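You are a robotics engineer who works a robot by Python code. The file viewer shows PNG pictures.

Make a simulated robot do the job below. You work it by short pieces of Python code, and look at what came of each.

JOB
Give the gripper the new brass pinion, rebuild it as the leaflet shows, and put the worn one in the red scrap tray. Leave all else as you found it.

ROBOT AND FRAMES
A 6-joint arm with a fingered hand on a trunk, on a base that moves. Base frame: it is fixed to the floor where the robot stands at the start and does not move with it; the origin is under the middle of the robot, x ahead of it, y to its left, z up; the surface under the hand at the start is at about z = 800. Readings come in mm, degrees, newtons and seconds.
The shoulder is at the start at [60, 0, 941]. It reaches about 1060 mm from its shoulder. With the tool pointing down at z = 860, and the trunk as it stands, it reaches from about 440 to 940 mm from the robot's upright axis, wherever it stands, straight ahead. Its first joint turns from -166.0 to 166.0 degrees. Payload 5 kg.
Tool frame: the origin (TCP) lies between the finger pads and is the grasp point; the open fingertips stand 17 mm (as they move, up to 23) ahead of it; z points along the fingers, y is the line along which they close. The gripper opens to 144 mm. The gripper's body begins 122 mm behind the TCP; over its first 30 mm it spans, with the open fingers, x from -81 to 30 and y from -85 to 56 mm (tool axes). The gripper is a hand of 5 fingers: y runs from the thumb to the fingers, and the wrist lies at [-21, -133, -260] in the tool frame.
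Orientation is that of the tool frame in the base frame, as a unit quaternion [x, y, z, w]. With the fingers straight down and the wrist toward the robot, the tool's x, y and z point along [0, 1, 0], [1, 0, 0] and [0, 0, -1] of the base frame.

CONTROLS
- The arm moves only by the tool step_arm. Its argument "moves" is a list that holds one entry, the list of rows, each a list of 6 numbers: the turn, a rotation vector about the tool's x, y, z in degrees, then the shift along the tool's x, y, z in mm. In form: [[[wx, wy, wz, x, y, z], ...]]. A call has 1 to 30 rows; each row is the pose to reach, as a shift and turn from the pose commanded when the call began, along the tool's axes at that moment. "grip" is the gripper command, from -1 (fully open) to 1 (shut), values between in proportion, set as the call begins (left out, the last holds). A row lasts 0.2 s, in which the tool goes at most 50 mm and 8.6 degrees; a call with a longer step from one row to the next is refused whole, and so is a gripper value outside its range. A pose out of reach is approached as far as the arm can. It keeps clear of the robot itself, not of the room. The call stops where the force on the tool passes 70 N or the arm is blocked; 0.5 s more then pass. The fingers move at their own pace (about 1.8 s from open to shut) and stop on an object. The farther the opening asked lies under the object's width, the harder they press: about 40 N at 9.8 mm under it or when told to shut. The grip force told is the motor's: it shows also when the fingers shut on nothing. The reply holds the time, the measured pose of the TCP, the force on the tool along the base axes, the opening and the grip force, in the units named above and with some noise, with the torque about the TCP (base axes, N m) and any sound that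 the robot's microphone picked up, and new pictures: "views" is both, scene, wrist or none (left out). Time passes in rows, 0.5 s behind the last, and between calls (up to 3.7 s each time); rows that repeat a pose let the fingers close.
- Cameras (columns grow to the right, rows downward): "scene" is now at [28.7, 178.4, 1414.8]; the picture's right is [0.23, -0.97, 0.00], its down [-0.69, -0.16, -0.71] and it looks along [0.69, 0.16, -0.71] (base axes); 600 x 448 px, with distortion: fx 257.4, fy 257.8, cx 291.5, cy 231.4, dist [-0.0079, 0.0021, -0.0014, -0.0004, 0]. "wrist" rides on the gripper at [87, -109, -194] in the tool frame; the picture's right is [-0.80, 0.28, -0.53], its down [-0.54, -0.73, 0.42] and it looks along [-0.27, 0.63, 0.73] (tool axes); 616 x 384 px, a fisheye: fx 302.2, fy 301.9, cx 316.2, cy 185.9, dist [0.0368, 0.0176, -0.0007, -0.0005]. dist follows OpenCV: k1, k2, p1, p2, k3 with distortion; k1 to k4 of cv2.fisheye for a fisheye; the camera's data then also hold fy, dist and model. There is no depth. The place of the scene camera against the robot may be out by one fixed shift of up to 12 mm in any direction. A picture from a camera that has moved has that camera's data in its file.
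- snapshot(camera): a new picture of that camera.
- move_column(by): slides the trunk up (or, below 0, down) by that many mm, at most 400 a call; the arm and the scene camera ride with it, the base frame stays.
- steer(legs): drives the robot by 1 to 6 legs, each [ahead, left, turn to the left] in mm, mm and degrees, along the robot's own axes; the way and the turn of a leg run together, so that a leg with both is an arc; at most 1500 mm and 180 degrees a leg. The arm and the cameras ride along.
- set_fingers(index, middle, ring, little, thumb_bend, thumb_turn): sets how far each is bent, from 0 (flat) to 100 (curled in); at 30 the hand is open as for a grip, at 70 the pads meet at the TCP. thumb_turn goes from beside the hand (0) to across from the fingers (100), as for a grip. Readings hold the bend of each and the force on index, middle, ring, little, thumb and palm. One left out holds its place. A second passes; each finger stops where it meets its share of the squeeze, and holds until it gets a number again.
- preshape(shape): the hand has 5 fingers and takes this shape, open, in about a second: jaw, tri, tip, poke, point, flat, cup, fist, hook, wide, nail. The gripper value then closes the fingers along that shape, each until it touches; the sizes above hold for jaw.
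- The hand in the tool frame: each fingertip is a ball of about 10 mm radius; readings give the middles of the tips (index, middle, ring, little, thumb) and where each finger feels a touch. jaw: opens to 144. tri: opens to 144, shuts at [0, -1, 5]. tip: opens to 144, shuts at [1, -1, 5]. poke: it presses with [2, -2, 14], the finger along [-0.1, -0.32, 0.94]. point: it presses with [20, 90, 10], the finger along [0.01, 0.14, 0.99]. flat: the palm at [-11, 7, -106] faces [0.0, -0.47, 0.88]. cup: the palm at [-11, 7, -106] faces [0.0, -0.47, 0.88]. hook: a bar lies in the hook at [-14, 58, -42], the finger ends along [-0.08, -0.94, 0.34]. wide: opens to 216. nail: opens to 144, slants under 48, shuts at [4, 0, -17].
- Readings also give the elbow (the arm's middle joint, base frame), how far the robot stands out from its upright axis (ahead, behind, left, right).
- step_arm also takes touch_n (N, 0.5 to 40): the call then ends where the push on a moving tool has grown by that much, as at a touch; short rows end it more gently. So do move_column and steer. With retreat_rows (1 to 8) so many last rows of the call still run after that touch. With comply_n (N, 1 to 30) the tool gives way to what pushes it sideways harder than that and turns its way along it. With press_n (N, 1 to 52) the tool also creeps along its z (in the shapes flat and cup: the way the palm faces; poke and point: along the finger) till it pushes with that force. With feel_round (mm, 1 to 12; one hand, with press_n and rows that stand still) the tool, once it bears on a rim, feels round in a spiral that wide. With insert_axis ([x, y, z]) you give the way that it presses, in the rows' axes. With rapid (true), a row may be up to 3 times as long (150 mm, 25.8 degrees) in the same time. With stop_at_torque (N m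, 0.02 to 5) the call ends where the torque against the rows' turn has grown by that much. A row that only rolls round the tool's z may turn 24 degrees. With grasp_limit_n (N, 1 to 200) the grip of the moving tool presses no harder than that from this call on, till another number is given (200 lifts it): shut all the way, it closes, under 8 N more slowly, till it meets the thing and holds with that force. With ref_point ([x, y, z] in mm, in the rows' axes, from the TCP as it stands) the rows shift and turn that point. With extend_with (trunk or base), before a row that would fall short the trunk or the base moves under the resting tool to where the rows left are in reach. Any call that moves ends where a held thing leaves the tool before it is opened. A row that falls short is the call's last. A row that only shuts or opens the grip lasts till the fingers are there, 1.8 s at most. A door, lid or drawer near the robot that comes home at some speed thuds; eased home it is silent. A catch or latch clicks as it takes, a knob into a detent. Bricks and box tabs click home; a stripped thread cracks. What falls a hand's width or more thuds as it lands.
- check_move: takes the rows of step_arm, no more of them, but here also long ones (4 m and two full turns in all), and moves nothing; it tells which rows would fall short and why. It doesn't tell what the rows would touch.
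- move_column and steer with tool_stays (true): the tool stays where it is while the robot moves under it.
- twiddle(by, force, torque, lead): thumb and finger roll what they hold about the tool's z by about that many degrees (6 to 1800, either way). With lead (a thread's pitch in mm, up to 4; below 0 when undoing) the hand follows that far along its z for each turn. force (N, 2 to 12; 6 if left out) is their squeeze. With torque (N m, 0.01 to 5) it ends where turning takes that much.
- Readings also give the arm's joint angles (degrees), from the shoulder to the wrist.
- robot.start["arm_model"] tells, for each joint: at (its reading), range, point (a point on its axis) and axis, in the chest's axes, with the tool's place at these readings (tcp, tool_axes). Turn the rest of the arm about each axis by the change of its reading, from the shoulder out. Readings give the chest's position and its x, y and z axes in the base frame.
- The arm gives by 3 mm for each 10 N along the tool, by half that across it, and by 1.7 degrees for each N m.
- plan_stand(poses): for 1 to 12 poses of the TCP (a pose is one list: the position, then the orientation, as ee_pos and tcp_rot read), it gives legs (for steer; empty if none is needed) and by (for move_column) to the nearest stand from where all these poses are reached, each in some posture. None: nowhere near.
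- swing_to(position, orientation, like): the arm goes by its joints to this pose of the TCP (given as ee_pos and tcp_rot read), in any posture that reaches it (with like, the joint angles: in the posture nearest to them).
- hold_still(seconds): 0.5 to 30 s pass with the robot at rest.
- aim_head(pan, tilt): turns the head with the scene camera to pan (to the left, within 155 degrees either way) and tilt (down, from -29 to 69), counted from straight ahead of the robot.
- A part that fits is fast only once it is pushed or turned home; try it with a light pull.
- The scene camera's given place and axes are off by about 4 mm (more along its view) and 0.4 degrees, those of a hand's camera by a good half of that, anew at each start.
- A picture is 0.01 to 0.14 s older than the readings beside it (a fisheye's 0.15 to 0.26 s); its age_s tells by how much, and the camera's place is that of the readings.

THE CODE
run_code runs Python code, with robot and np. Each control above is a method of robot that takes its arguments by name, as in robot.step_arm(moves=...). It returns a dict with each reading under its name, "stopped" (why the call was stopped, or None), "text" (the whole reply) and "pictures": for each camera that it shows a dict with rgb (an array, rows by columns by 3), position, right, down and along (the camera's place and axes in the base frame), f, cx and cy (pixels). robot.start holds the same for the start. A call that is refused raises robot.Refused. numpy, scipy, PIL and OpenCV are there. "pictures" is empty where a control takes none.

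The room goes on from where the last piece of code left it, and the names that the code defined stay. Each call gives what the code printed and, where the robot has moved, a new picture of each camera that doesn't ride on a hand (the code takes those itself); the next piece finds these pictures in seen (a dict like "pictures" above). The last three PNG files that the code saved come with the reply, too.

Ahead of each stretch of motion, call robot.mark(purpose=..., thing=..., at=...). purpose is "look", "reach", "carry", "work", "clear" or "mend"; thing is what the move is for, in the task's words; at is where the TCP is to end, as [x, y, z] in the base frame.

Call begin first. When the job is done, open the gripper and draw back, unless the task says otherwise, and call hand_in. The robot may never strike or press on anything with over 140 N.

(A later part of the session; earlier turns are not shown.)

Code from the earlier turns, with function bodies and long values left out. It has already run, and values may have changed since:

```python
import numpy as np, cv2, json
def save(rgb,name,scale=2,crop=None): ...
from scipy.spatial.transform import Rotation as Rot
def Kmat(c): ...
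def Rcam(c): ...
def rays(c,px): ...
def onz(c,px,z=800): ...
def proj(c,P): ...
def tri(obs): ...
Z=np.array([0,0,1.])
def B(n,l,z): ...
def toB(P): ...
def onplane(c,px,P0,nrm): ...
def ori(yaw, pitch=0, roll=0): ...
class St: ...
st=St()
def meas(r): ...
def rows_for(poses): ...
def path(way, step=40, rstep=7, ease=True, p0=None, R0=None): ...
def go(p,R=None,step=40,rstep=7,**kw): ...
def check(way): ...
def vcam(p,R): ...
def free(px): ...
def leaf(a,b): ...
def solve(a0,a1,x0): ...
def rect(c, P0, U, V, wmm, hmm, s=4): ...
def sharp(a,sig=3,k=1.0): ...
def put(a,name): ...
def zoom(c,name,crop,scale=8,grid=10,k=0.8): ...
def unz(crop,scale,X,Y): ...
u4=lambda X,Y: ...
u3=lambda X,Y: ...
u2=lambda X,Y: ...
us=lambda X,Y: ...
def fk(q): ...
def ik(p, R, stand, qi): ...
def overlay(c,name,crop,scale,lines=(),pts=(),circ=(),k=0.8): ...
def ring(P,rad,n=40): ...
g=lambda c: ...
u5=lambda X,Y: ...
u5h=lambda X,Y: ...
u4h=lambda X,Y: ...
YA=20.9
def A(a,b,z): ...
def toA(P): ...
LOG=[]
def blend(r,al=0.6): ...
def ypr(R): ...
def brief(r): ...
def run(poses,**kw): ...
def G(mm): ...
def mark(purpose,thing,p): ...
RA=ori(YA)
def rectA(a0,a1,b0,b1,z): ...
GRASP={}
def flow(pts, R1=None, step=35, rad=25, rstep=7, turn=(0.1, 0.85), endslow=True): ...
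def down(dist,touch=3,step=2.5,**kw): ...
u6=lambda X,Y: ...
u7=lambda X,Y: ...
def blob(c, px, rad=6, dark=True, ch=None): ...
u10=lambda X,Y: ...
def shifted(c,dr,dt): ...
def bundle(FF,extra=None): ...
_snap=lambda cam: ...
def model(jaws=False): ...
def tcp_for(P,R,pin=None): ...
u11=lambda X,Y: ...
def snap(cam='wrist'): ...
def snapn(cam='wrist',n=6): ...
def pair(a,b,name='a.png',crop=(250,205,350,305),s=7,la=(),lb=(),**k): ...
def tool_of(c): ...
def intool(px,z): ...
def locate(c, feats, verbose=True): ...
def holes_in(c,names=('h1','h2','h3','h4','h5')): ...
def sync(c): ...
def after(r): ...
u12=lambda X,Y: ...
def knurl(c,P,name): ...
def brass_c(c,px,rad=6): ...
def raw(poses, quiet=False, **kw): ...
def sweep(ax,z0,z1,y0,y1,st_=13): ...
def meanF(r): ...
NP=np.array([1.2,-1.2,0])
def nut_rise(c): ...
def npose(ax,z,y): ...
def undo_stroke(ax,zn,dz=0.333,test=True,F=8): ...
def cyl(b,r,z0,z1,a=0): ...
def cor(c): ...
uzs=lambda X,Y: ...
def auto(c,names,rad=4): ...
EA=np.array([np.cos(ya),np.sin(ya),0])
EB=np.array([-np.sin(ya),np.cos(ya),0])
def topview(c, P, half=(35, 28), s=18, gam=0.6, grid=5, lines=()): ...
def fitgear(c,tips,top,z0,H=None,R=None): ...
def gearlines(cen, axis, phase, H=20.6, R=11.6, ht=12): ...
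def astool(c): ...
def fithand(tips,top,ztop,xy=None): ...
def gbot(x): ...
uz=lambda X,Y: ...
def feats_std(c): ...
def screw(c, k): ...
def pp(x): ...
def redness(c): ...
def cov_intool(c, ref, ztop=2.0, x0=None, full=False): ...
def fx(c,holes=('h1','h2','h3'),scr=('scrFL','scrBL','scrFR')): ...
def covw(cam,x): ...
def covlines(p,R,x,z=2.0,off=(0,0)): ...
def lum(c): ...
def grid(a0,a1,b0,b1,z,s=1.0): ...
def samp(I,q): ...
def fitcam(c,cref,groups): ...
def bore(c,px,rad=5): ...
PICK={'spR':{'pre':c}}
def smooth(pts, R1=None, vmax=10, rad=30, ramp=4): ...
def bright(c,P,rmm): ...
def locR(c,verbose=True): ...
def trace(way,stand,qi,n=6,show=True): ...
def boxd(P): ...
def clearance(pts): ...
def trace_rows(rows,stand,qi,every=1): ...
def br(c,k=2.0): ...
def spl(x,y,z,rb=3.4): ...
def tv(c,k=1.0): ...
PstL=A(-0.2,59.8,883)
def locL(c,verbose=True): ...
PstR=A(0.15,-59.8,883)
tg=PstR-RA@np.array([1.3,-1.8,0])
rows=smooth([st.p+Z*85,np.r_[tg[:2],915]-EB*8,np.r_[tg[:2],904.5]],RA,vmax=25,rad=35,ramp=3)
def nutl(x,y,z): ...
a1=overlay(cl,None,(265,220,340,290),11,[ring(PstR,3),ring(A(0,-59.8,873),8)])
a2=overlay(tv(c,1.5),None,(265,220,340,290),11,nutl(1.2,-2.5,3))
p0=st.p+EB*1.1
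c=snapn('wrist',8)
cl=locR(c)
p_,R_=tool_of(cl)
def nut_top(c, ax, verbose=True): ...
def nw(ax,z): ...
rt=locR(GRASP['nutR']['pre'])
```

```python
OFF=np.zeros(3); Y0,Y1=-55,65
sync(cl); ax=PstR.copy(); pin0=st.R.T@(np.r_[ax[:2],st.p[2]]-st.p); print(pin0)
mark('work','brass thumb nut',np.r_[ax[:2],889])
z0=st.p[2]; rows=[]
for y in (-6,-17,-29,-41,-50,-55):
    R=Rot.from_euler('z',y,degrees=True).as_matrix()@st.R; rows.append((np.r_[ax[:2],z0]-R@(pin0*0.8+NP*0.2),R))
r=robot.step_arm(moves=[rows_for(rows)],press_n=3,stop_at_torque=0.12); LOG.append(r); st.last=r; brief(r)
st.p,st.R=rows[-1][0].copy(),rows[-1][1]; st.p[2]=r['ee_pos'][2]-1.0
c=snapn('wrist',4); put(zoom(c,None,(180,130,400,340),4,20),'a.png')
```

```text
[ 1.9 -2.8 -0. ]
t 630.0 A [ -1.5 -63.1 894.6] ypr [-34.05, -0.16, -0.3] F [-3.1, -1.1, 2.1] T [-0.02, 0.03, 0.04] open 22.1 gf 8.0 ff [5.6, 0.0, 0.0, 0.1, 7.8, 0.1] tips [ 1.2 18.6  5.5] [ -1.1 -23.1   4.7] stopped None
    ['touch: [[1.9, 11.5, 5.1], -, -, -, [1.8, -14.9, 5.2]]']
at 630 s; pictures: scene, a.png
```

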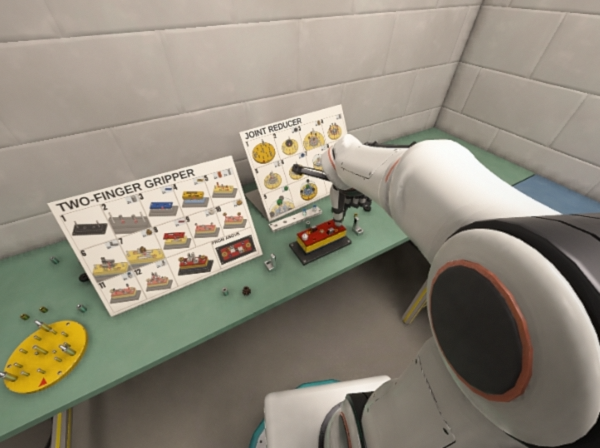

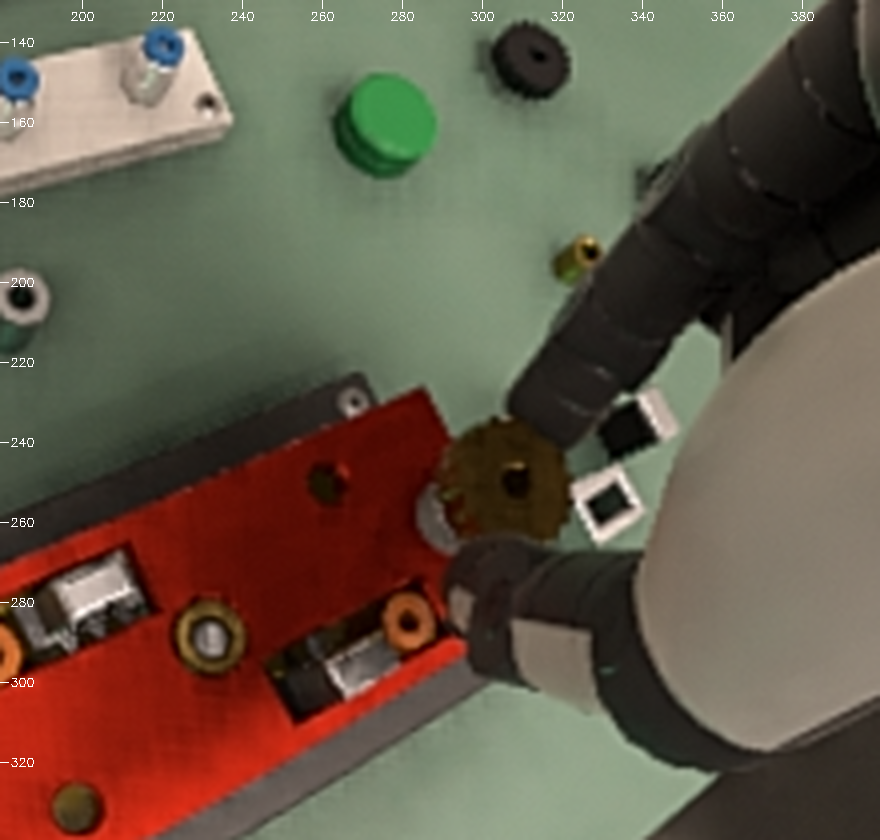

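```python
def swp(ax,z0,z1,y0,y1,st_=16):
    return sweep(ax,z0,z1,y0,y1,st_)
def stroke(ax,zn,F=8,tq=0.12,pre=0.8,pull=False,st_=16,back=True):
    if back:
        r=raw([(st.p,st.R)]+swp(ax,st.p[2],zn,Y0 if back is True else back,Y1),quiet=True,grip=G(35),grasp_limit_n=200)
        if r['stopped']: return r
        tch=[l for l in r['text'].split('\n') if l.startswith('touch')]
        if tch: print('  on the way back',tch)
    rows=[(st.p,st.R)]+swp(ax,zn-pre*0.5,zn-0.333-pre,Y1,Y0,st_)
    if pull: rows+=[npose(ax,zn+1,Y0)]+[npose(ax,zn+2.8,Y0)]*3
    r=raw(rows,grip=1,grasp_limit_n=F,stop_at_torque=tq,quiet=True)
    print(r['time_s'],toA(r['ee_pos']),round(ypr(meas(r)[1])[0]-YA),'F',meanF(r),'Tz',r['torque'][2],r['finger forces'][0],r['finger forces'][4],[l for l in r['text'].split('\n') if l.startswith(('touch','heard'))])
    return r
zn=893.0; NS={'R':55}
r=stroke(ax,zn); zn-=0.333; NS['R']+=120
if not r['stopped']:
    Fm=meanF(r); ax[:2]+=0.12*Fm[:2]
    r=stroke(ax,zn,pull=True); zn-=0.333; NS['R']+=120
c=snapn('wrist',4); put(zoom(c,None,(180,130,400,340),4,20),'a.png')
```

```text
637.8 [ -1.8 -60.9 893.7] -55 F [ 1.9 -1.6 -0.7] Tz 0.02 8.5 6.5 ['touch: [[1.1, 13.7, 6.3], -, -, -, [-1.5, -14.0, 4.4]]']
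645.4 [ -0.2 -61.7 893.6] -55 F [ 1.1  1.1 -4.6] Tz 0.04 7.2 7.5 ['touch: [[0.4, 11.8, 6.2], -, -, -, [0.7, -15.1, 3.9]]']
at 645 s; pictures: scene, a.png
```

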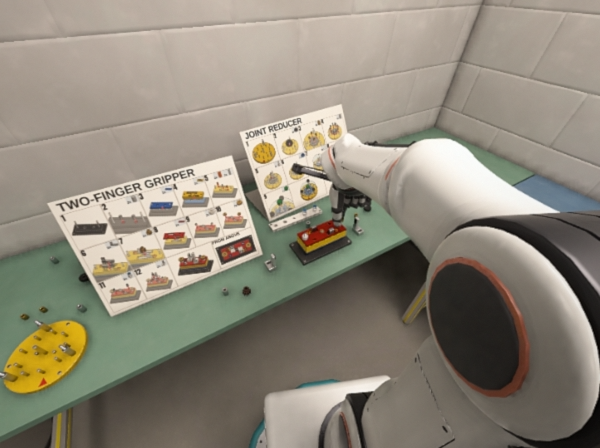

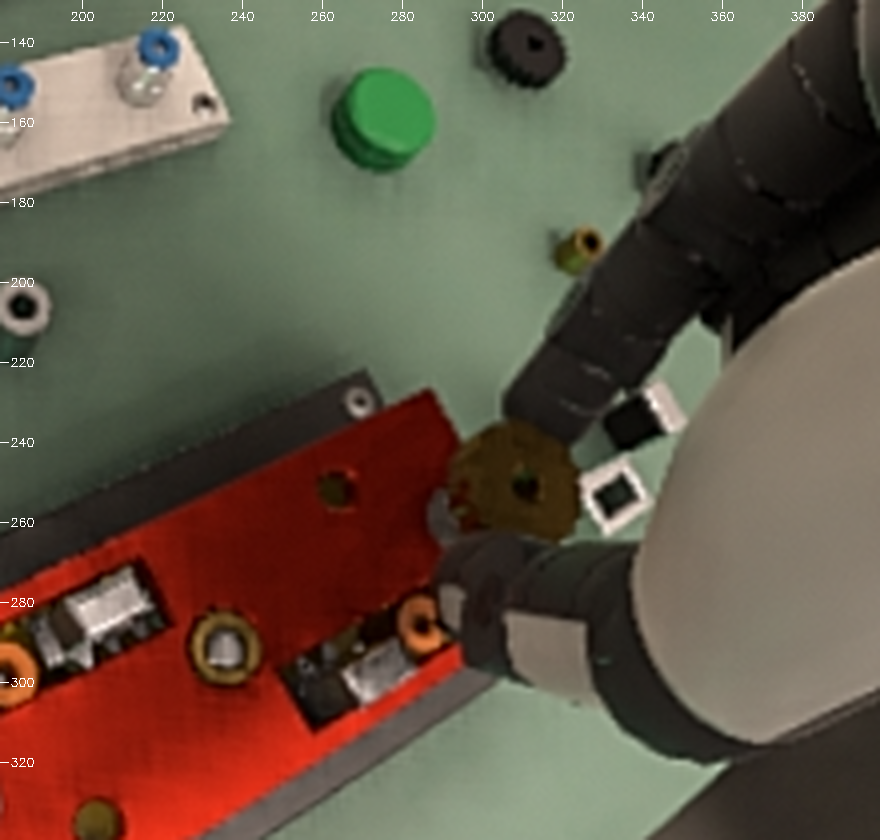

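```python
zn-=0.3
for i in range(8):
    r=stroke(ax,zn,pre=0.4)
    if r['stopped']: break
    zn-=0.333; NS['R']+=120; ax[:2]+=0.1*meanF(r)[:2]*0.5
print(NS,zn,toA(ax))
c=snapn('wrist',4); put(zoom(c,None,(180,130,400,340),4,20),'a.png')
```

```text
653.0 [ -1.7 -61.9 892.8] -55 F [ 1.6 -0.7 -0.1] Tz 0.04 8.0 6.5 ['touch: [[1.0, 12.6, 5.9], -, -, -, [1.4, -14.5, 4.1]]']
660.6 [ -2.4 -60.7 892.2] -55 F [-1.4  2.5 -0.2] Tz 0.05 5.2 8.2 ['touch: [[-0.2, 13.1, 5.3], -, -, -, [1.2, -13.8, 4.3]]']
667.9 [ -0.3 -60.8 892.1] -55 F [-1.4  2.9  1.4] Tz 0.06 6.4 8.7 ['touch: [[0.4, 12.9, 4.9], -, -, -, [1.1, -12.9, 4.1]]']
675.5 [ -1.2 -62.1 891.2] -55 F [ 0.7  0.6 -0.1] Tz 0.02 6.5 7.9 ['touch: [[2.0, 11.8, 6.2], -, -, -, [0.5, -14.4, 3.8]]']
682.6 [ -0.9 -61.2 889.8] -55 F [ 1.9 -0.9 -0.2] Tz 0.0 9.1 7.5 ['touch: [[-0.1, 12.9, 6.4], -, -, -, [0.6, -14.1, 3.7]]']
690.5 [ -1.8 -60.7 891.6] -55 F [-1.7 -0.5 -1.7] Tz 0.02 6.3 7.6 ['touch: [[-0.1, 13.3, 6.6], -, -, -, [1.3, -14.0, 3.6]]']
698.5 [ -1.6 -60.7 890.5] -55 F [-0.1  2.   0. ] Tz 0.04 7.6 9.2 ['touch: [[-0.1, 13.2, 5.9], -, -, -, [0.8, -13.8, 3.7]]']
706.5 [ -0.  -61.9 890.6] -55 F [ 3.2 -0.2 -0.4] Tz 0.0 8.6 4.8 ['touch: [[1.2, 12.2, 5.6], -, -, -, [1.9, -13.6, 4.2]]']
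{'R': 1255} 889.3700000000003 [  0.5 -59.8 883. ]
at 707 s; pictures: scene, a.png
```

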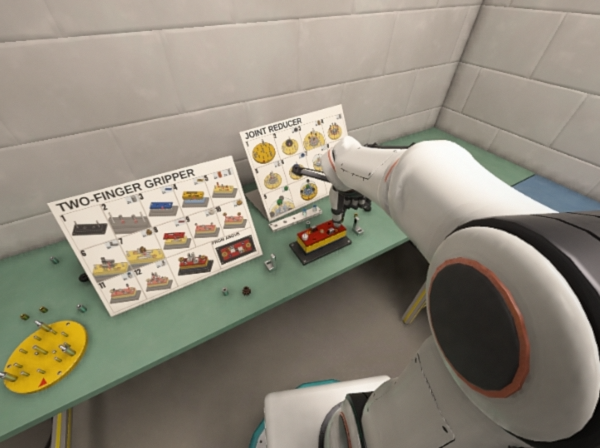

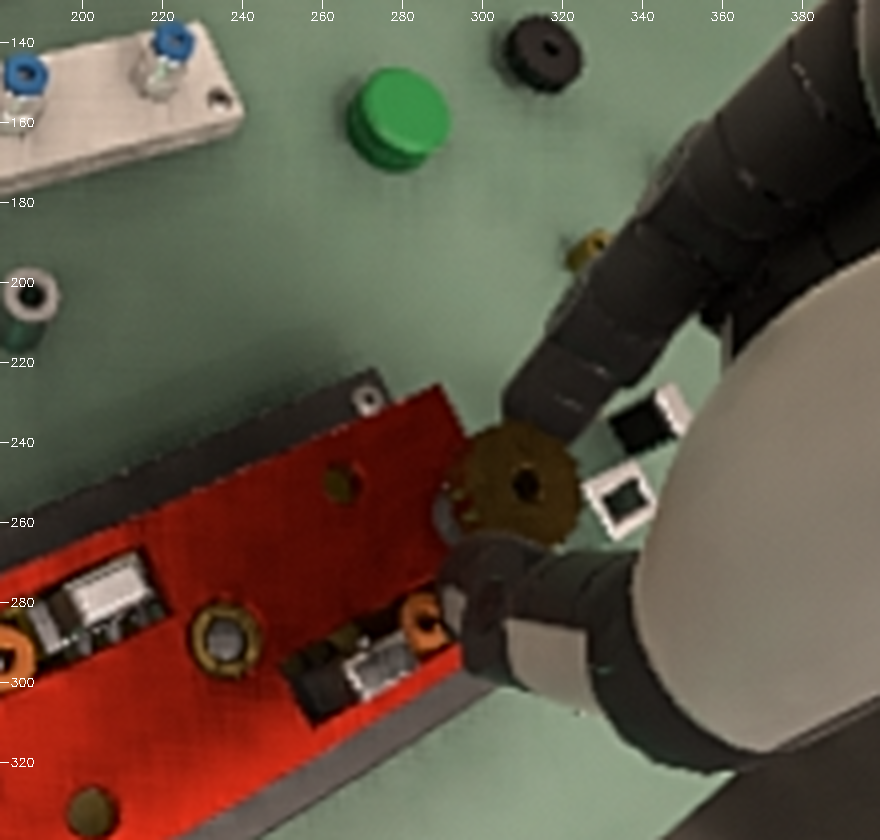

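```python
for i in range(4):
    r=stroke(ax,max(zn,888.7),F=13,tq=0.15,pre=0.3,st_=12)
    if r['stopped']: break
    zn-=0.333; NS['R']+=120
print(NS,zn); print(r['text'])
c=snapn('wrist',6); put(zoom(c,None,(180,130,400,340),4,20),'a.png')
```

```text
714.1 [  0.4 -61.7 889.8] -55 F [ 1.4 -0.8  1. ] Tz 0.06 13.1 10.7 ['touch: [[-0.1, 13.1, 5.0], -, -, -, [1.5, -13.5, 3.6]]']
722.0 [ -1.5 -61.  890.6] -55 F [ 1.4  1.  -0.5] Tz 0.06 12.9 12.0 ['touch: [[-0.2, 13.2, 6.4], -, -, -, [1.3, -14.1, 3.8]]']
730.1 [ -0.6 -61.  889.2] -55 F [-0.6 -0.4  0.5] Tz 0.16 12.1 12.3 ['touch: [[1.1, 12.9, 6.1], -, -, -, [-1.3, -13.7, 4.3]]']
t 738.2 A [ -4.  -65.5 887.4] ypr [-33.9, 0.82, 0.08] F [-1.3, -9.3, 0.3] T [-0.01, 0.0, 0.17] open 19.3 gf 13.1 ff [10.8, 0.0, 0.0, 0.0, 14.8, 0.1] tips [ 0.8 18.7  5.2] [-10.2 -17.8   2.6] stopped stopped in row 12: the torque grew by the amount asked; the commanded pose is now the measured one
    ['touch: [[1.2, 11.0, 4.1], -, -, -, [-3.1, -11.5, 3.5]]', 'stopped in row 12: the torque grew by the amount asked; the commanded pose is now the measured one']
738.2 [ -4.  -65.5 887.4] -55 F [-1.3 -9.3  0.3] Tz 0.17 10.8 14.8 ['touch: [[1.2, 11.0, 4.1], -, -, -, [-3.1, -11.5, 3.5]]']
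{'R': 1615} 888.3710000000004
time_s: 738.2
ee_pos: [643.4, -320.9, 887.4]
tcp_rot: [0.882, 0.47, 0.006, -0.004]
contact_force: [-1.3, -9.3, 0.3]
torque: [-0.01, 0.0, 0.17]
opening: 19.3
grip_force: 13.1
shape: tip
bend: [65.0, 100.0, 100.0, 100.0, 65.0, 100.0]
finger forces: [10.8, 0.0, 0.0, 0.0, 14.8, 0.1]
fingertips: [[0.8, 18.7, 5.2], [-12.2, -3.7, -84.4], [-35.8, -6.9, -92.7], [-52.5, -7.5, -100.1], [-10.2, -17.8, 2.6]]
touch: [[1.2, 11.0, 4.1], -, -, -, [-3.1, -11.5, 3.5]]
joint angles: [4.3, -4.3, 0.0, 120.5, -40.8, 39.5, 40.3]
elbow: [130.6, -234.5, 1298.5]
joints allow a turn about the tool's z of: [200.0, -10.0]
trunk travel left (down, up): [-349.0, 241.0]
robot x, y, heading: [63.8, -234.1, -0.3]
stands out: [642.0, 319.0, 319.0, 319.0]
chest position: [63.2, -232.7, 940.3]
chest axes: [[1.0, -0.007, -0.0006], [0.007, 1.0, 0.0003], [0.0006, -0.0003, 1.0]]
head pan, tilt: [-8.0, 45.0]
stopped in row 12: the torque grew by the amount asked; the commanded pose is now the measured one
at 738 s; pictures: scene, a.png
```

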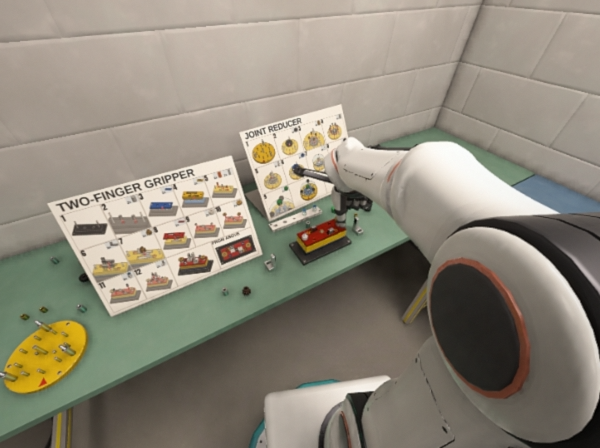

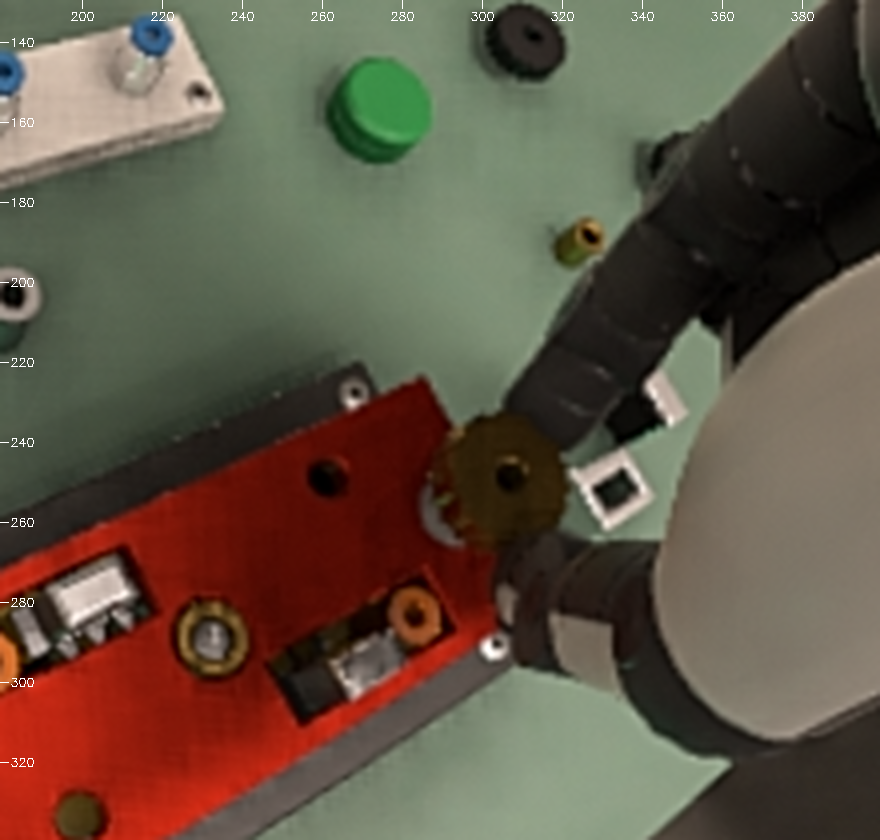

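```python
mark('clear','brass thumb nut',A(0,-62,915))
r=run([(st.p,st.R)],grip=G(42),grasp_limit_n=200)
c=snapn('wrist',6); cR=c
PN=A(-15.5,-310,816.7); tg=PN-RA@NP
mark('reach','brass thumb nut',np.r_[tg[:2],818])
r=run(flow([st.p+Z*30,np.r_[tg[:2],905]+EB*60,np.r_[tg[:2],836]],RA,step=38,rad=45,turn=(0.1,0.7)))
c=snapn('wrist'); px=blob(c,proj(c,PN)[0],4)[0]+np.array([1.0,-0.5]); P=onz(c,px,816.7); p_,R_=tool_of(c); print(px,toA(P),toA(p_),R_.T@(P-p_))
put(overlay(c,None,(260,205,350,295),10,[ring(P,13.3),ring(P,3),ring(P-Z*8,13.3)]),'a.png')
```

```text
t 740.3 A [ -3.8 -65.  887.4] ypr [-33.9, 0.67, 0.03] F [0.5, -0.3, 0.3] T [-0.05, 0.01, 0.0] open 44.8 gf 0.1 ff [0.0, 0.0, 0.0, 0.0, 0.0, 0.0] tips [ 0.  31.8  6.9] [ -0.5 -32.4   4.2] stopped None
    ['mean force: [-1.31, -2.79, -0.31]']
t 744.7 A [ -11.3 -309.9  837.8] ypr [20.78, -0.26, 0.38] F [0.0, -0.1, 0.2] T [0.01, 0.01, -0.01] open 44.8 gf 0.0 ff [0.1, 0.0, 0.0, 0.0, 0.1, 0.1] tips [ 0.  31.8  6.9] [ -0.5 -32.4   4.2] stopped None
[304.1 258.8] [ -12.7 -314.4  816.7] [ -11.1 -310.9  837.8] [-3.4 -1.5 21.1]
at 745 s; pictures: scene, a.png
```

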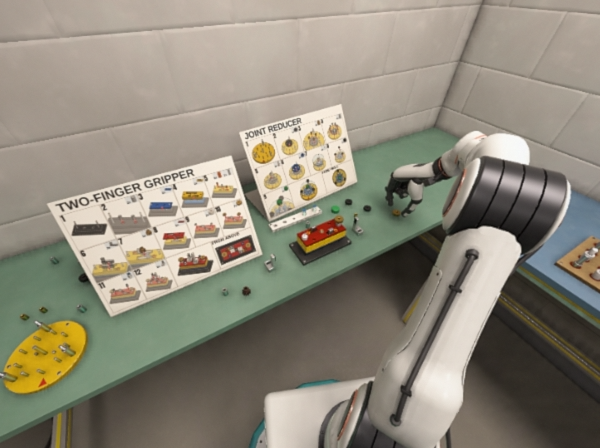

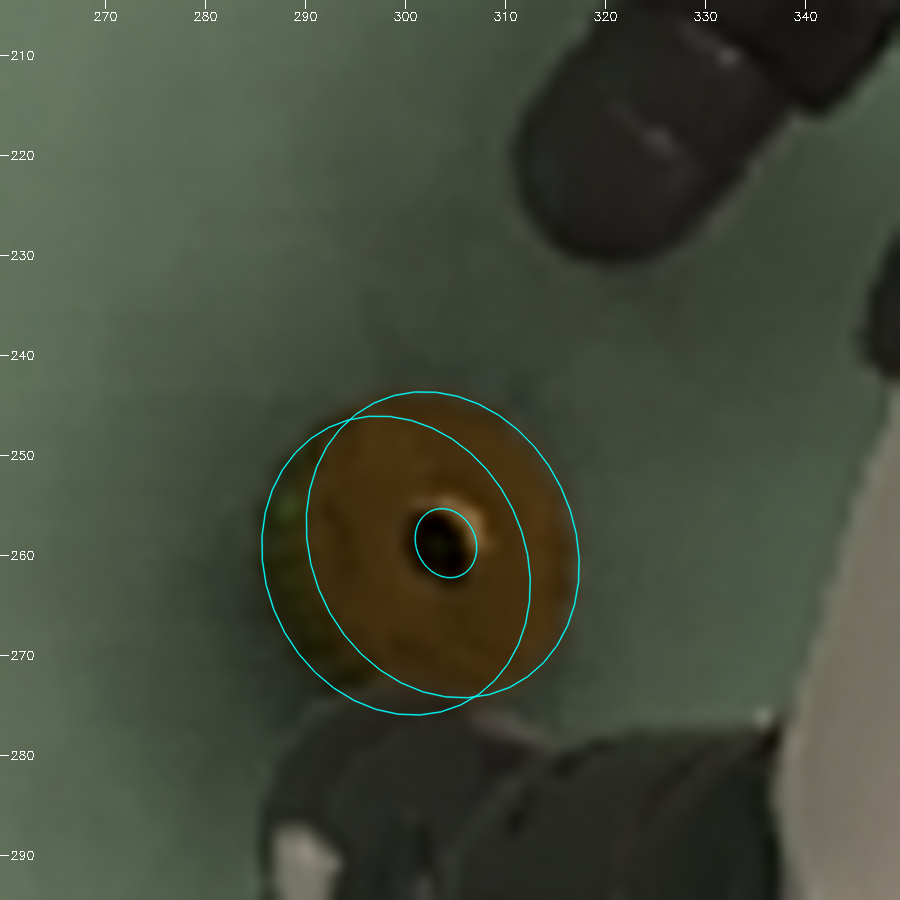

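```python
sync(c); tg=P-RA@np.array([1.0,-1.4,0]); p0=st.p.copy()
r=raw([(np.r_[p0[:2]+(tg-p0)[:2]*f,z],RA) for z,f in ((835,0.6),(830,1),(825,1),(821.5,1),(819.3,1),(818.0,1))],touch_n=2.5,grip=G(40))
c=snapn('wrist',4); PICK['nutL']={'pre':c}
px=blob(c,(310,251),5)[0]+np.array([1.0,-0.5]); p_,R_=tool_of(c); q_=R_.T@(onz(c,px,816.5)-p_); print(q_,toA(p_))
if abs(q_[0]-1)<2 and abs(q_[1]+1.4)<3:
    r=raw([(st.p,st.R)]*2,grip=1,grasp_limit_n=8)
    c=snapn('wrist',4); PICK['nutL']['img']=c
    tg=PstL-RA@np.array([q_[0],-2.0,0])
    mark('carry','brass thumb nut',np.r_[tg[:2],895])
    st.p,st.R=tool_of(c)
    rows=smooth([st.p+Z*90+EB*25,A(0,-100,922),np.r_[tg[:2],920]-EB*8,np.r_[tg[:2],906]],RA,vmax=32,rad=35,ramp=3); print(len(rows))
    r=run(rows)
    c=snapn('wrist',10); cl=locL(c); p_,R_=tool_of(cl)
    a1=overlay(cl,None,(255,215,340,300),9,[ring(PstL,3),ring(A(-0.2,59.8,873),8)])
    a2=overlay(tv(c,1.5),None,(255,215,340,300),9,nutl(q_[0],-2.0,q_[2]))
    put(np.hstack([a1,a2]),'a.png')
```

```text
t 746.2 A [ -11.5 -313.7  817.9] ypr [20.94, 0.19, 0.13] F [0.1, 0.9, 0.6] T [0.01, -0.03, -0.02] open 39.0 gf 0.1 ff [0.3, 0.1, 0.1, 0.1, 0.1, 0.1] tips [-0.5 29.4  6.2] [  0.  -30.8   3.6] stopped None
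[ 0.5 -2.4  1.4] [ -11.6 -314.4  817.9]
t 747.9 A [ -11.7 -314.   818. ] ypr [20.78, 0.19, 0.13] F [0.6, 0.3, 0.8] T [0.02, -0.03, 0.0] open 22.6 gf 8.3 ff [8.0, 0.0, 0.1, 0.0, 7.4, 0.0] tips [ 0.8 19.6  5.6] [  1.  -23.5   4.1] stopped None
    ['mean force: [0.24, -0.02, 0.22]', 'touch: [[0.9, 12.7, 6.7], -, -, -, [1.2, -14.0, 4.4]]']
17
t 752.4 A [  1.   60.3 905.9] ypr [20.78, 0.22, -0.12] F [-1.0, -0.3, -0.3] T [0.0, -0.02, 0.03] open 21.6 gf 8.6 ff [7.3, 0.0, 0.0, 0.1, 7.2, 0.1] tips [ 1.5 19.1  5.7] [ -0.6 -24.2   3.9] stopped None
    ['touch: [[-0.5, 11.0, 5.8], -, -, -, [0.2, -15.1, 4.1]]']
locate [0.07, -0.07, 0.07, -0.88, -0.69, 0.24] res [[-0.0, -0.1], [0.1, 0.1], [-0.1, -0.3], [-0.1, 0.2]] tcp moves [-0.   1.5 -0.5] tcp A [  1.4  60.9 905.1]
at 752 s; pictures: scene, a.png
```

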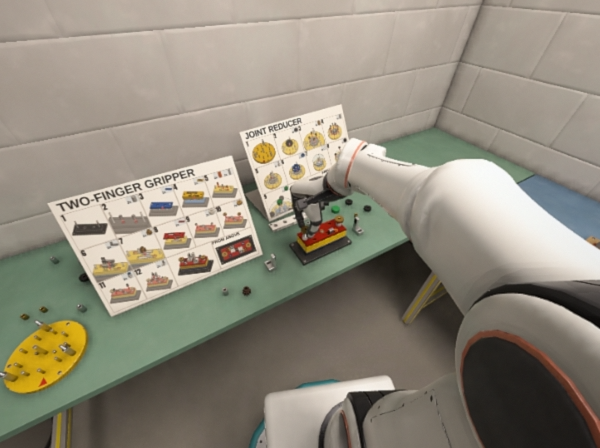

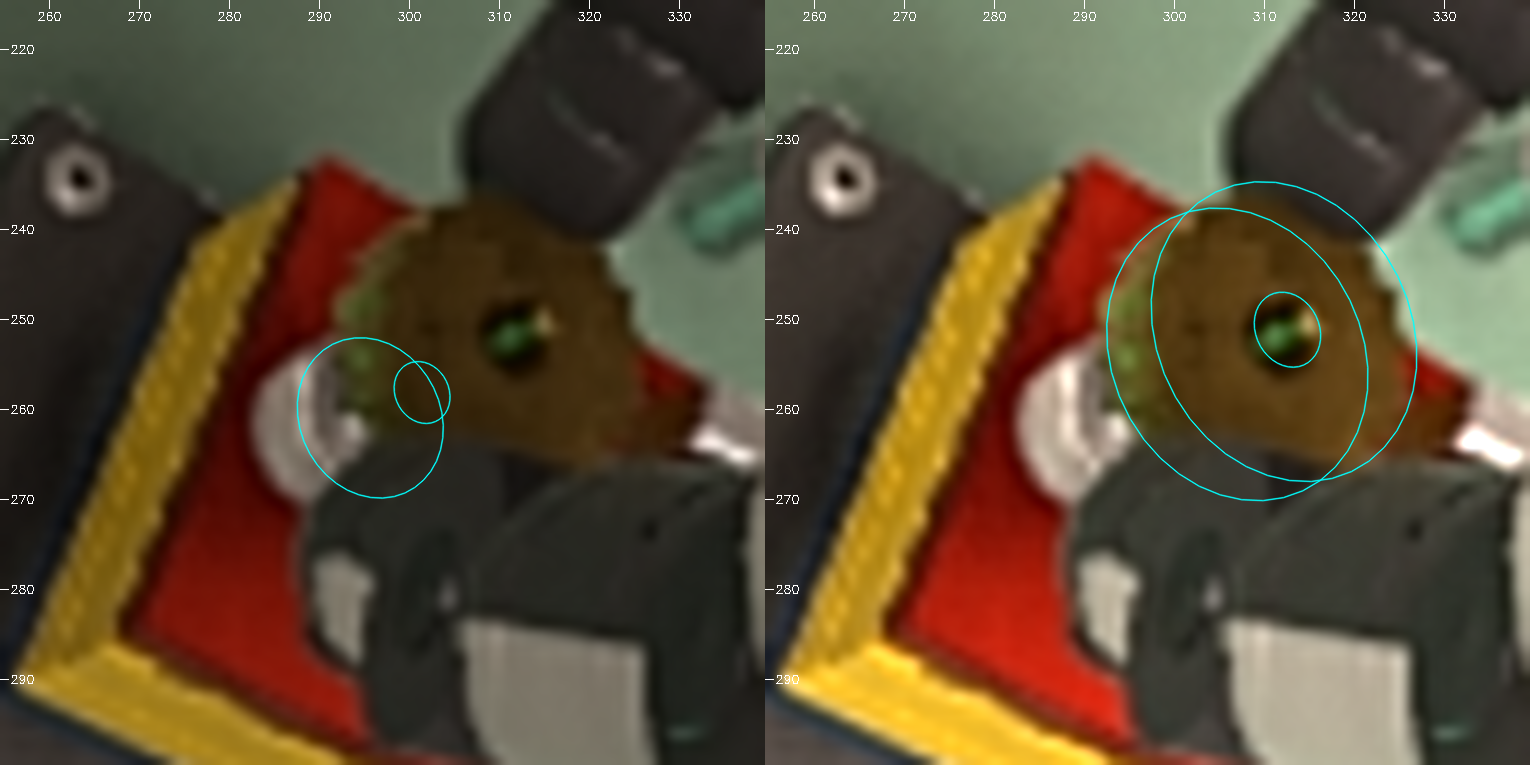

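```python
NIN=np.array([0.3,-2.6,2.3]); sync(cl); d=EA*1.0-EB*1.0-Z*2.8
r=raw([(st.p+d*0.6,st.R),(st.p+d,st.R)])
c=snapn('wrist',8); cl=locL(c); p_,R_=tool_of(cl); e=toA(p_+R_@NIN); print('nut',e)
err=np.array([-0.2,59.8])-e[:2]; print(err)
if np.abs(err).max()<1.3:
    p0=st.p+(EA*err[0]+EB*err[1])*0.7
    r=raw([(p0-Z*d,st.R) for d in (0.5,1.5,2.5,3.5,4.5,5.5,6.5,7.5,8.5,9.5)],touch_n=3)
    c=snapn('wrist',8); cl=locL(c); p_,R_=tool_of(cl); print('nut',toA(p_+R_@NIN),nut_top(cl,PstL))
put(overlay(br(cl,1.5),None,(265,220,340,290),11,nw(PstL,892.7)),'a.png')
```

```text
t 753.1 A [  1.4  57.8 905.1] ypr [20.78, 0.22, -0.12] F [-0.2, 0.2, -0.8] T [0.0, 0.01, -0.03] open 21.6 gf 7.9 ff [7.3, 0.0, 0.0, 0.1, 7.4, 0.0] tips [ 1.5 19.1  5.7] [ -0.6 -24.2   3.9] stopped None
    ['touch: [[-0.2, 11.5, 6.1], -, -, -, [1.0, -14.3, 3.8]]']
locate [-0.01, 0.03, 0.02, 0.03, -0.03, 0.62] res [[-0.0, 0.1], [0.1, -0.0], [0.1, -0.4], [-0.2, 0.3]] tcp moves [ 0.5 -0.1 -0.4] tcp A [  1.9  58.5 904.1]
nut [ -0.7  58.8 901.8]
[0.5 1. ]
t 755.5 A [  1.2  59.5 897.1] ypr [20.78, 0.22, -0.12] F [-1.2, 0.3, 1.4] T [-0.02, 0.0, 0.04] open 21.6 gf 7.9 ff [6.4, 0.0, 0.0, 0.1, 8.5, 0.0] tips [ 0.8 19.7  6.3] [  1.3 -22.4   4.2] stopped None
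    ['touch: [[0.1, 12.0, 5.9], -, -, -, [2.1, -15.1, 3.6]]']
locate [-0.01, 0.04, 0.04, 0.14, -0.27, 1.35] res [[0.1, 0.1], [-0.0, 0.2], [0.1, -0.5], [-0.1, 0.2]] tcp moves [ 1.2 -0.  -0.7] tcp A [  2.1  59.1 895.1]
nut [ -0.5  59.4 892.8] (np.float64(891.6), np.float64(0.0), array([310.9, 252.1]))
at 756 s; pictures: scene, a.png
```

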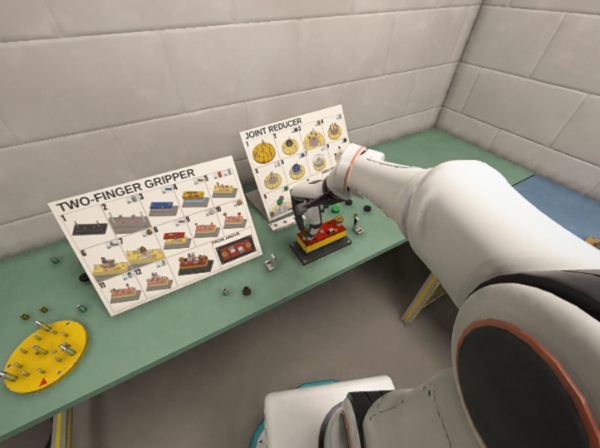

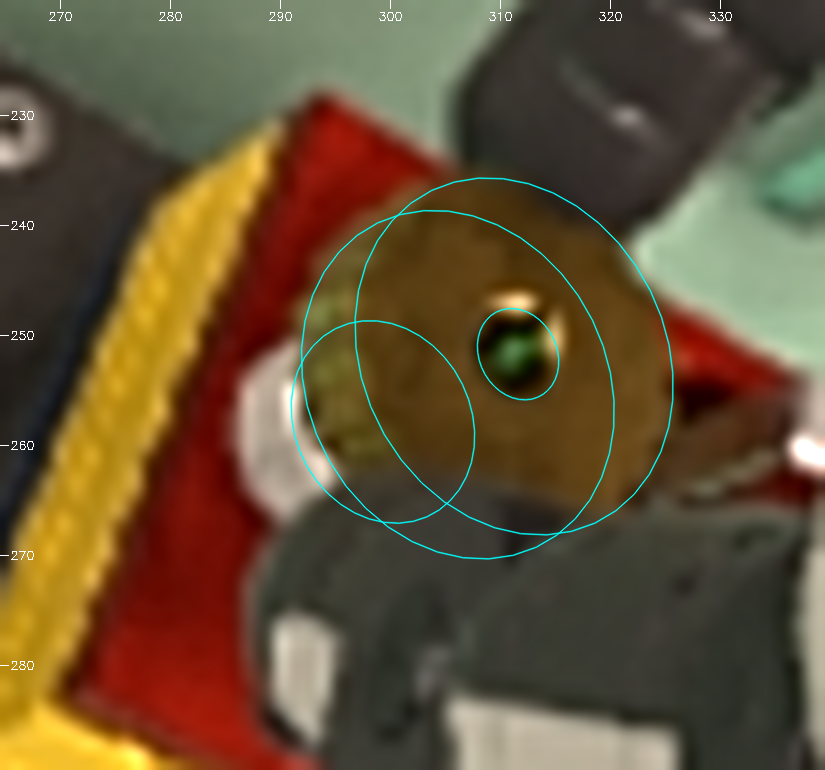

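```python
Y0,Y1=-45,75
sync(cl); ax=PstL.copy(); pin0=st.R.T@(np.r_[ax[:2],st.p[2]]-st.p); print(pin0)
mark('work','brass thumb nut',np.r_[ax[:2],889])
z0=st.p[2]; rows=[(st.p.copy(),st.R)]
for y in (-6,-17,-29,-40,-45):
    R=Rot.from_euler('z',y,degrees=True).as_matrix()@st.R; rows.append((np.r_[ax[:2],z0]-R@(pin0*0.8+NP*0.2),R))
r=robot.step_arm(moves=[rows_for(rows)],press_n=3,stop_at_torque=0.12); LOG.append(r); st.last=r; brief(r)
st.p,st.R=rows[-1][0].copy(),rows[-1][1]; st.p[2]=894.0
zn=893.0; NS['L']=45
if not r['stopped']:
    r=stroke(ax,zn); zn-=0.333; NS['L']+=120
if not r['stopped']:
    ax[:2]+=0.1*meanF(r)[:2]
    r=stroke(ax,zn,pull=True); zn-=0.333; NS['L']+=120
c=snapn('wrist',4); put(zoom(c,None,(180,130,400,340),4,20),'a.png')
```

```text
[ 0.7 -2.3 -0. ]
t 757.3 A [ -0.2  58.5 894.5] ypr [-24.18, 0.33, -0.76] F [0.8, 3.2, 0.4] T [0.04, 0.01, 0.01] open 24.0 gf 8.3 ff [7.1, 0.0, 0.1, 0.0, 7.9, 0.0] tips [ 0.7 19.1  5.8] [  0.7 -23.2   2.8] stopped None
    ['touch: [[0.1, 11.0, 4.2], -, -, -, [1.4, -14.6, 3.1]]']
765.1 [ -0.7  59.8 892.3] -45 F [3.2 3.9 0.9] Tz 0.0 9.0 7.2 ['touch: [[1.2, 14.1, 5.4], -, -, -, [2.1, -12.9, 4.3]]']
773.6 [ -1.2  60.3 892.9] -45 F [ 2.3  3.1 -4.6] Tz 0.04 7.2 6.3 ['touch: [[0.4, 14.2, 5.6], -, -, -, [1.4, -12.9, 3.8]]']
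at 774 s; pictures: scene, a.png
```

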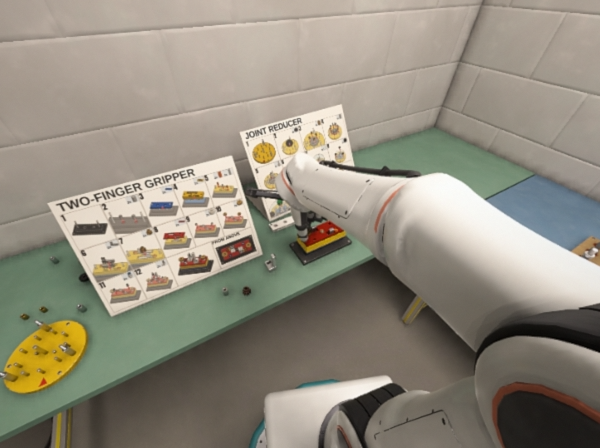

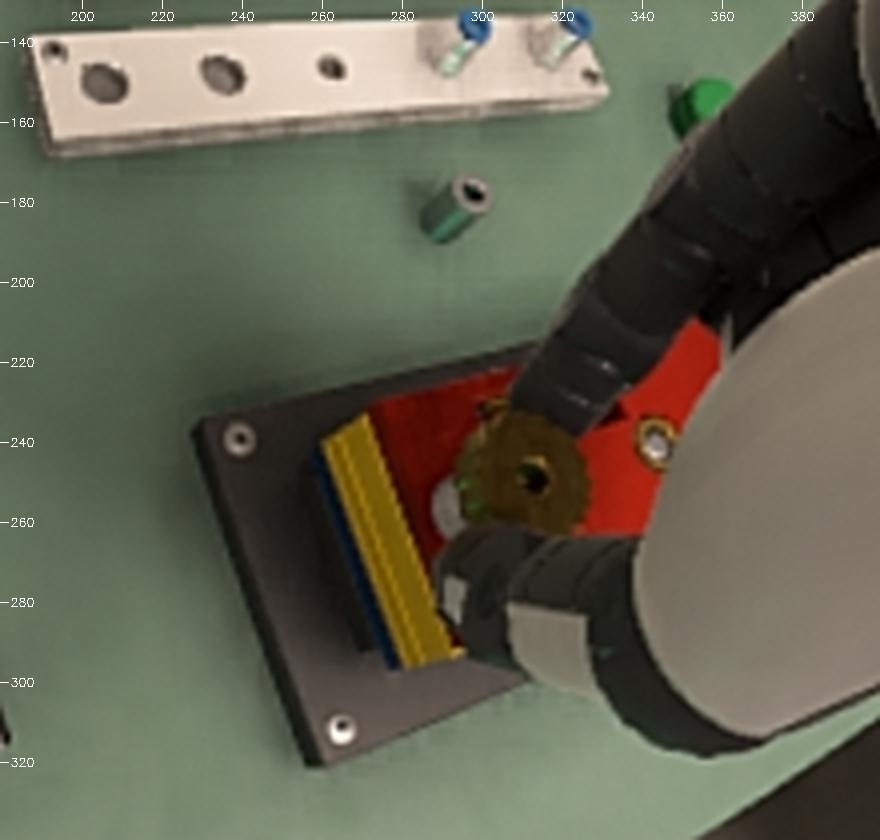

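```python
ax[:2]+=0.15*meanF(r)[:2]
for i in range(10):
    r=stroke(ax,max(zn,889.5),pre=0.4)
    if r['stopped']: break
    zn-=0.333; NS['L']+=120; ax[:2]+=0.06*meanF(r)[:2]
print(NS,zn,toA(ax))
c=snapn('wrist',6)
def loc45(c):
    return locate(c,holes_in(c,('h1','h2','h3'))+[screw(c,k) for k in ('scrFL','scrBL')])
cl=loc45(c); rt=loc45(GRASP['nutL']['img']); print(nut_top(cl,PstL),nut_top(rt,PstL))
pair(br(cl,1.4),br(rt,1.4),'a.png',crop=(265,215,345,295),s=10,la=nw(PstL,888.2),lb=nw(PstL,888.2))
```

```text
781.9 [ -0.1  59.2 891.1] -45 F [ 3.5 -0.5 -1. ] Tz 0.01 9.5 6.8 ['touch: [[0.1, 13.4, 6.9], -, -, -, [1.3, -13.4, 3.9]]']
789.3 [ -0.7  58.7 890. ] -45 F [ 4.8 -1.9 -0.3] Tz 0.0 9.1 4.0 ['touch: [[0.7, 12.2, 6.3], -, -, -, [1.2, -14.0, 3.2]]']
797.6 [  0.   59.8 891.3] -45 F [ 2.7 -1.5  1.4] Tz -0.01 8.6 6.0 ['touch: [[-0.5, 13.6, 5.9], -, -, -, [-0.2, -14.0, 4.3]]']
805.3 [  0.4  59.2 889.8] -45 F [-1.7 -0.3  1.3] Tz 0.04 7.5 7.5 ['touch: [[0.1, 13.9, 6.1], -, -, -, [0.1, -13.8, 4.1]]']
812.6 [ -1.2  59.  890.6] -45 F [ 2.5 -2.4  0.1] Tz 0.03 8.4 5.9 ['touch: [[0.2, 12.9, 6.1], -, -, -, [1.1, -13.3, 3.5]]']
820.2 [ -0.2  58.6 890.2] -45 F [ 0.5 -1.  -1. ] Tz 0.03 8.8 7.6 ['touch: [[-0.4, 12.8, 6.1], -, -, -, [1.3, -14.0, 4.4]]']
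827.7 [ -0.6  59.4 890.1] -45 F [ 1.4 -1.8  1.5] Tz 0.01 8.6 6.1 ['touch: [[-0.5, 12.9, 5.7], -, -, -, [1.1, -13.2, 4.0]]']
835.0 [ -1.   58.2 888.3] -45 F [ 1.8 -2.6 -0.1] Tz -0.02 7.7 5.4 ['touch: [[-0.2, 12.0, 5.5], -, -, -, [-0.2, -13.6, 4.3]]']
842.3 [ -0.6  59.2 887.9] -45 F [ 2.3 -0.2 -1.1] Tz -0.02 8.6 6.4 ['touch: [[0.7, 13.5, 6.1], -, -, -, [1.6, -13.2, 3.9]]']
849.6 [  0.8  58.5 888.5] -45 F [ 1.5  1.5 -1.2] Tz 0.07 8.0 6.3 ['touch: [[0.2, 12.8, 6.5], -, -, -, [1.5, -14.5, 4.8]]']
{'R': 1615, 'L': 1485} 889.0040000000004 [  1.6  59.4 883. ]
locate [0.14, -0.24, -1.26, -0.24, -0.31, -0.66] res [[-0.4, -0.1], [-0.3, -0.1], [-0.3, -0.1], [0.4, -0.2], [0.3, 0.4]] tcp moves [0.5 0.6 0.7] tcp A [  1.4  59.4 889.6]
locate [0.04, 0.03, -0.04, 0.19, -0.18, 1.03] res [[0.1, -0.0], [-0.1, 0.1], [-0.1, 0.0], [-0.0, -0.3], [0.1, 0.2]] tcp moves [ 0.7 -0.8 -0.5] tcp A [ -1.1  57.7 888. ]
(np.float64(886.8), np.float64(1.1), array([312.6, 250.8])) (np.float64(888.1), np.float64(0.1), array([312.3, 248.5]))
at 850 s; pictures: scene, a.png
```

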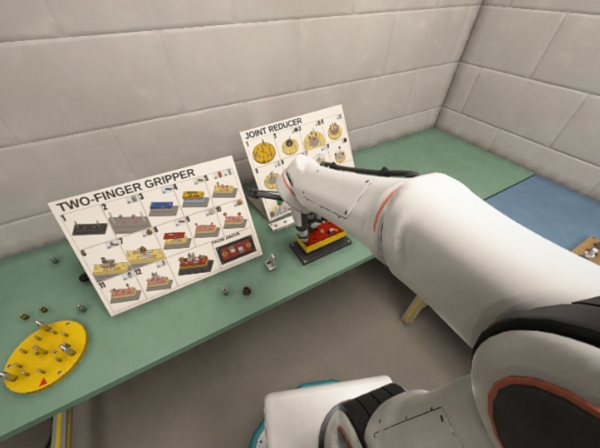

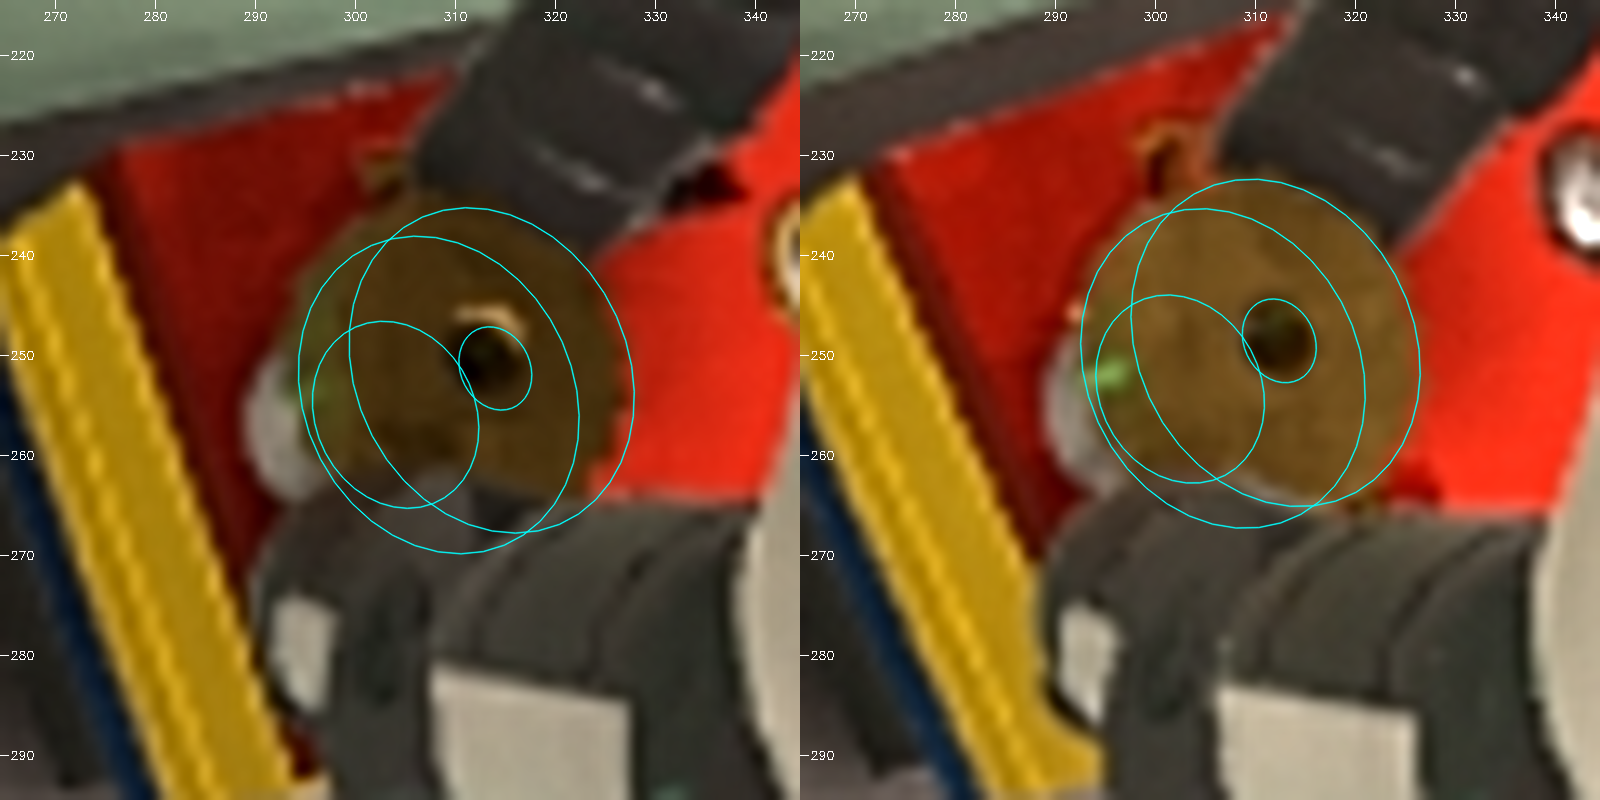

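```python
for i in range(3):
    r=stroke(ax,889.0,F=13,tq=0.11,pre=0.3,st_=10)
    if r['stopped'] or r['torque'][2]>0.13: break
    NS['L']+=120
print(NS); print(r['text'])
c=snapn('wrist',6); put(zoom(c,None,(180,130,400,340),4,20),'a.png')
```

```text
t 858.1 A [  0.2  58.2 888.5] ypr [-17.25, 0.12, -0.23] F [2.8, -1.1, 0.5] T [0.02, -0.07, 0.11] open 19.9 gf 12.8 ff [12.6, 0.1, 0.0, 0.0, 10.4, 0.0] tips [ 0.4 18.9  5.2] [  1.3 -24.5   4.2] stopped stopped in row 14: the torque grew by the amount asked; the commanded pose is now the measured one
    ['touch: [[1.1, 12.2, 6.3], -, -, -, [2.8, -14.7, 4.3]]', 'stopped in row 14: the torque grew by the amount asked; the commanded pose is now the measured one']
858.1 [  0.2  58.2 888.5] -38 F [ 2.8 -1.1  0.5] Tz 0.11 12.6 10.4 ['touch: [[1.1, 12.2, 6.3], -, -, -, [2.8, -14.7, 4.3]]']
{'R': 1615, 'L': 1485}
time_s: 858.1
ee_pos: [603.2, -203.9, 888.5]
tcp_rot: [0.805, 0.593, 0.002, 0.001]
contact_force: [2.8, -1.1, 0.5]
torque: [0.02, -0.07, 0.11]
opening: 19.9
grip_force: 12.8
shape: tip
bend: [64.0, 100.0, 100.0, 100.0, 63.0, 100.0]
finger forces: [12.6, 0.1, 0.0, 0.0, 10.4, 0.0]
fingertips: [[0.4, 18.9, 5.2], [-11.7, -3.2, -83.5], [-35.5, -7.2, -93.4], [-53.2, -8.2, -100.5], [1.3, -24.5, 4.2]]
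touch: [[1.1, 12.2, 6.3], -, -, -, [2.8, -14.7, 4.3]]
joint angles: [-8.3, -12.1, 0.0, 128.2, -38.0, 37.7, 35.2]
elbow: [87.0, -238.6, 1294.0]
joints allow a turn about the tool's z of: [200.0, -10.0]
trunk travel left (down, up): [-349.0, 241.0]
robot x, y, heading: [63.8, -234.1, -0.3]
stands out: [601.0, 319.0, 319.0, 319.0]
chest position: [61.3, -231.9, 940.3]
chest axes: [[1.0, -0.007, -0.0006], [0.007, 1.0, -0.0004], [0.0006, 0.0004, 1.0]]
head pan, tilt: [-8.0, 45.0]
stopped in row 14: the torque grew by the amount asked; the commanded pose is now the measured one
at 858 s; pictures: scene, a.png
```

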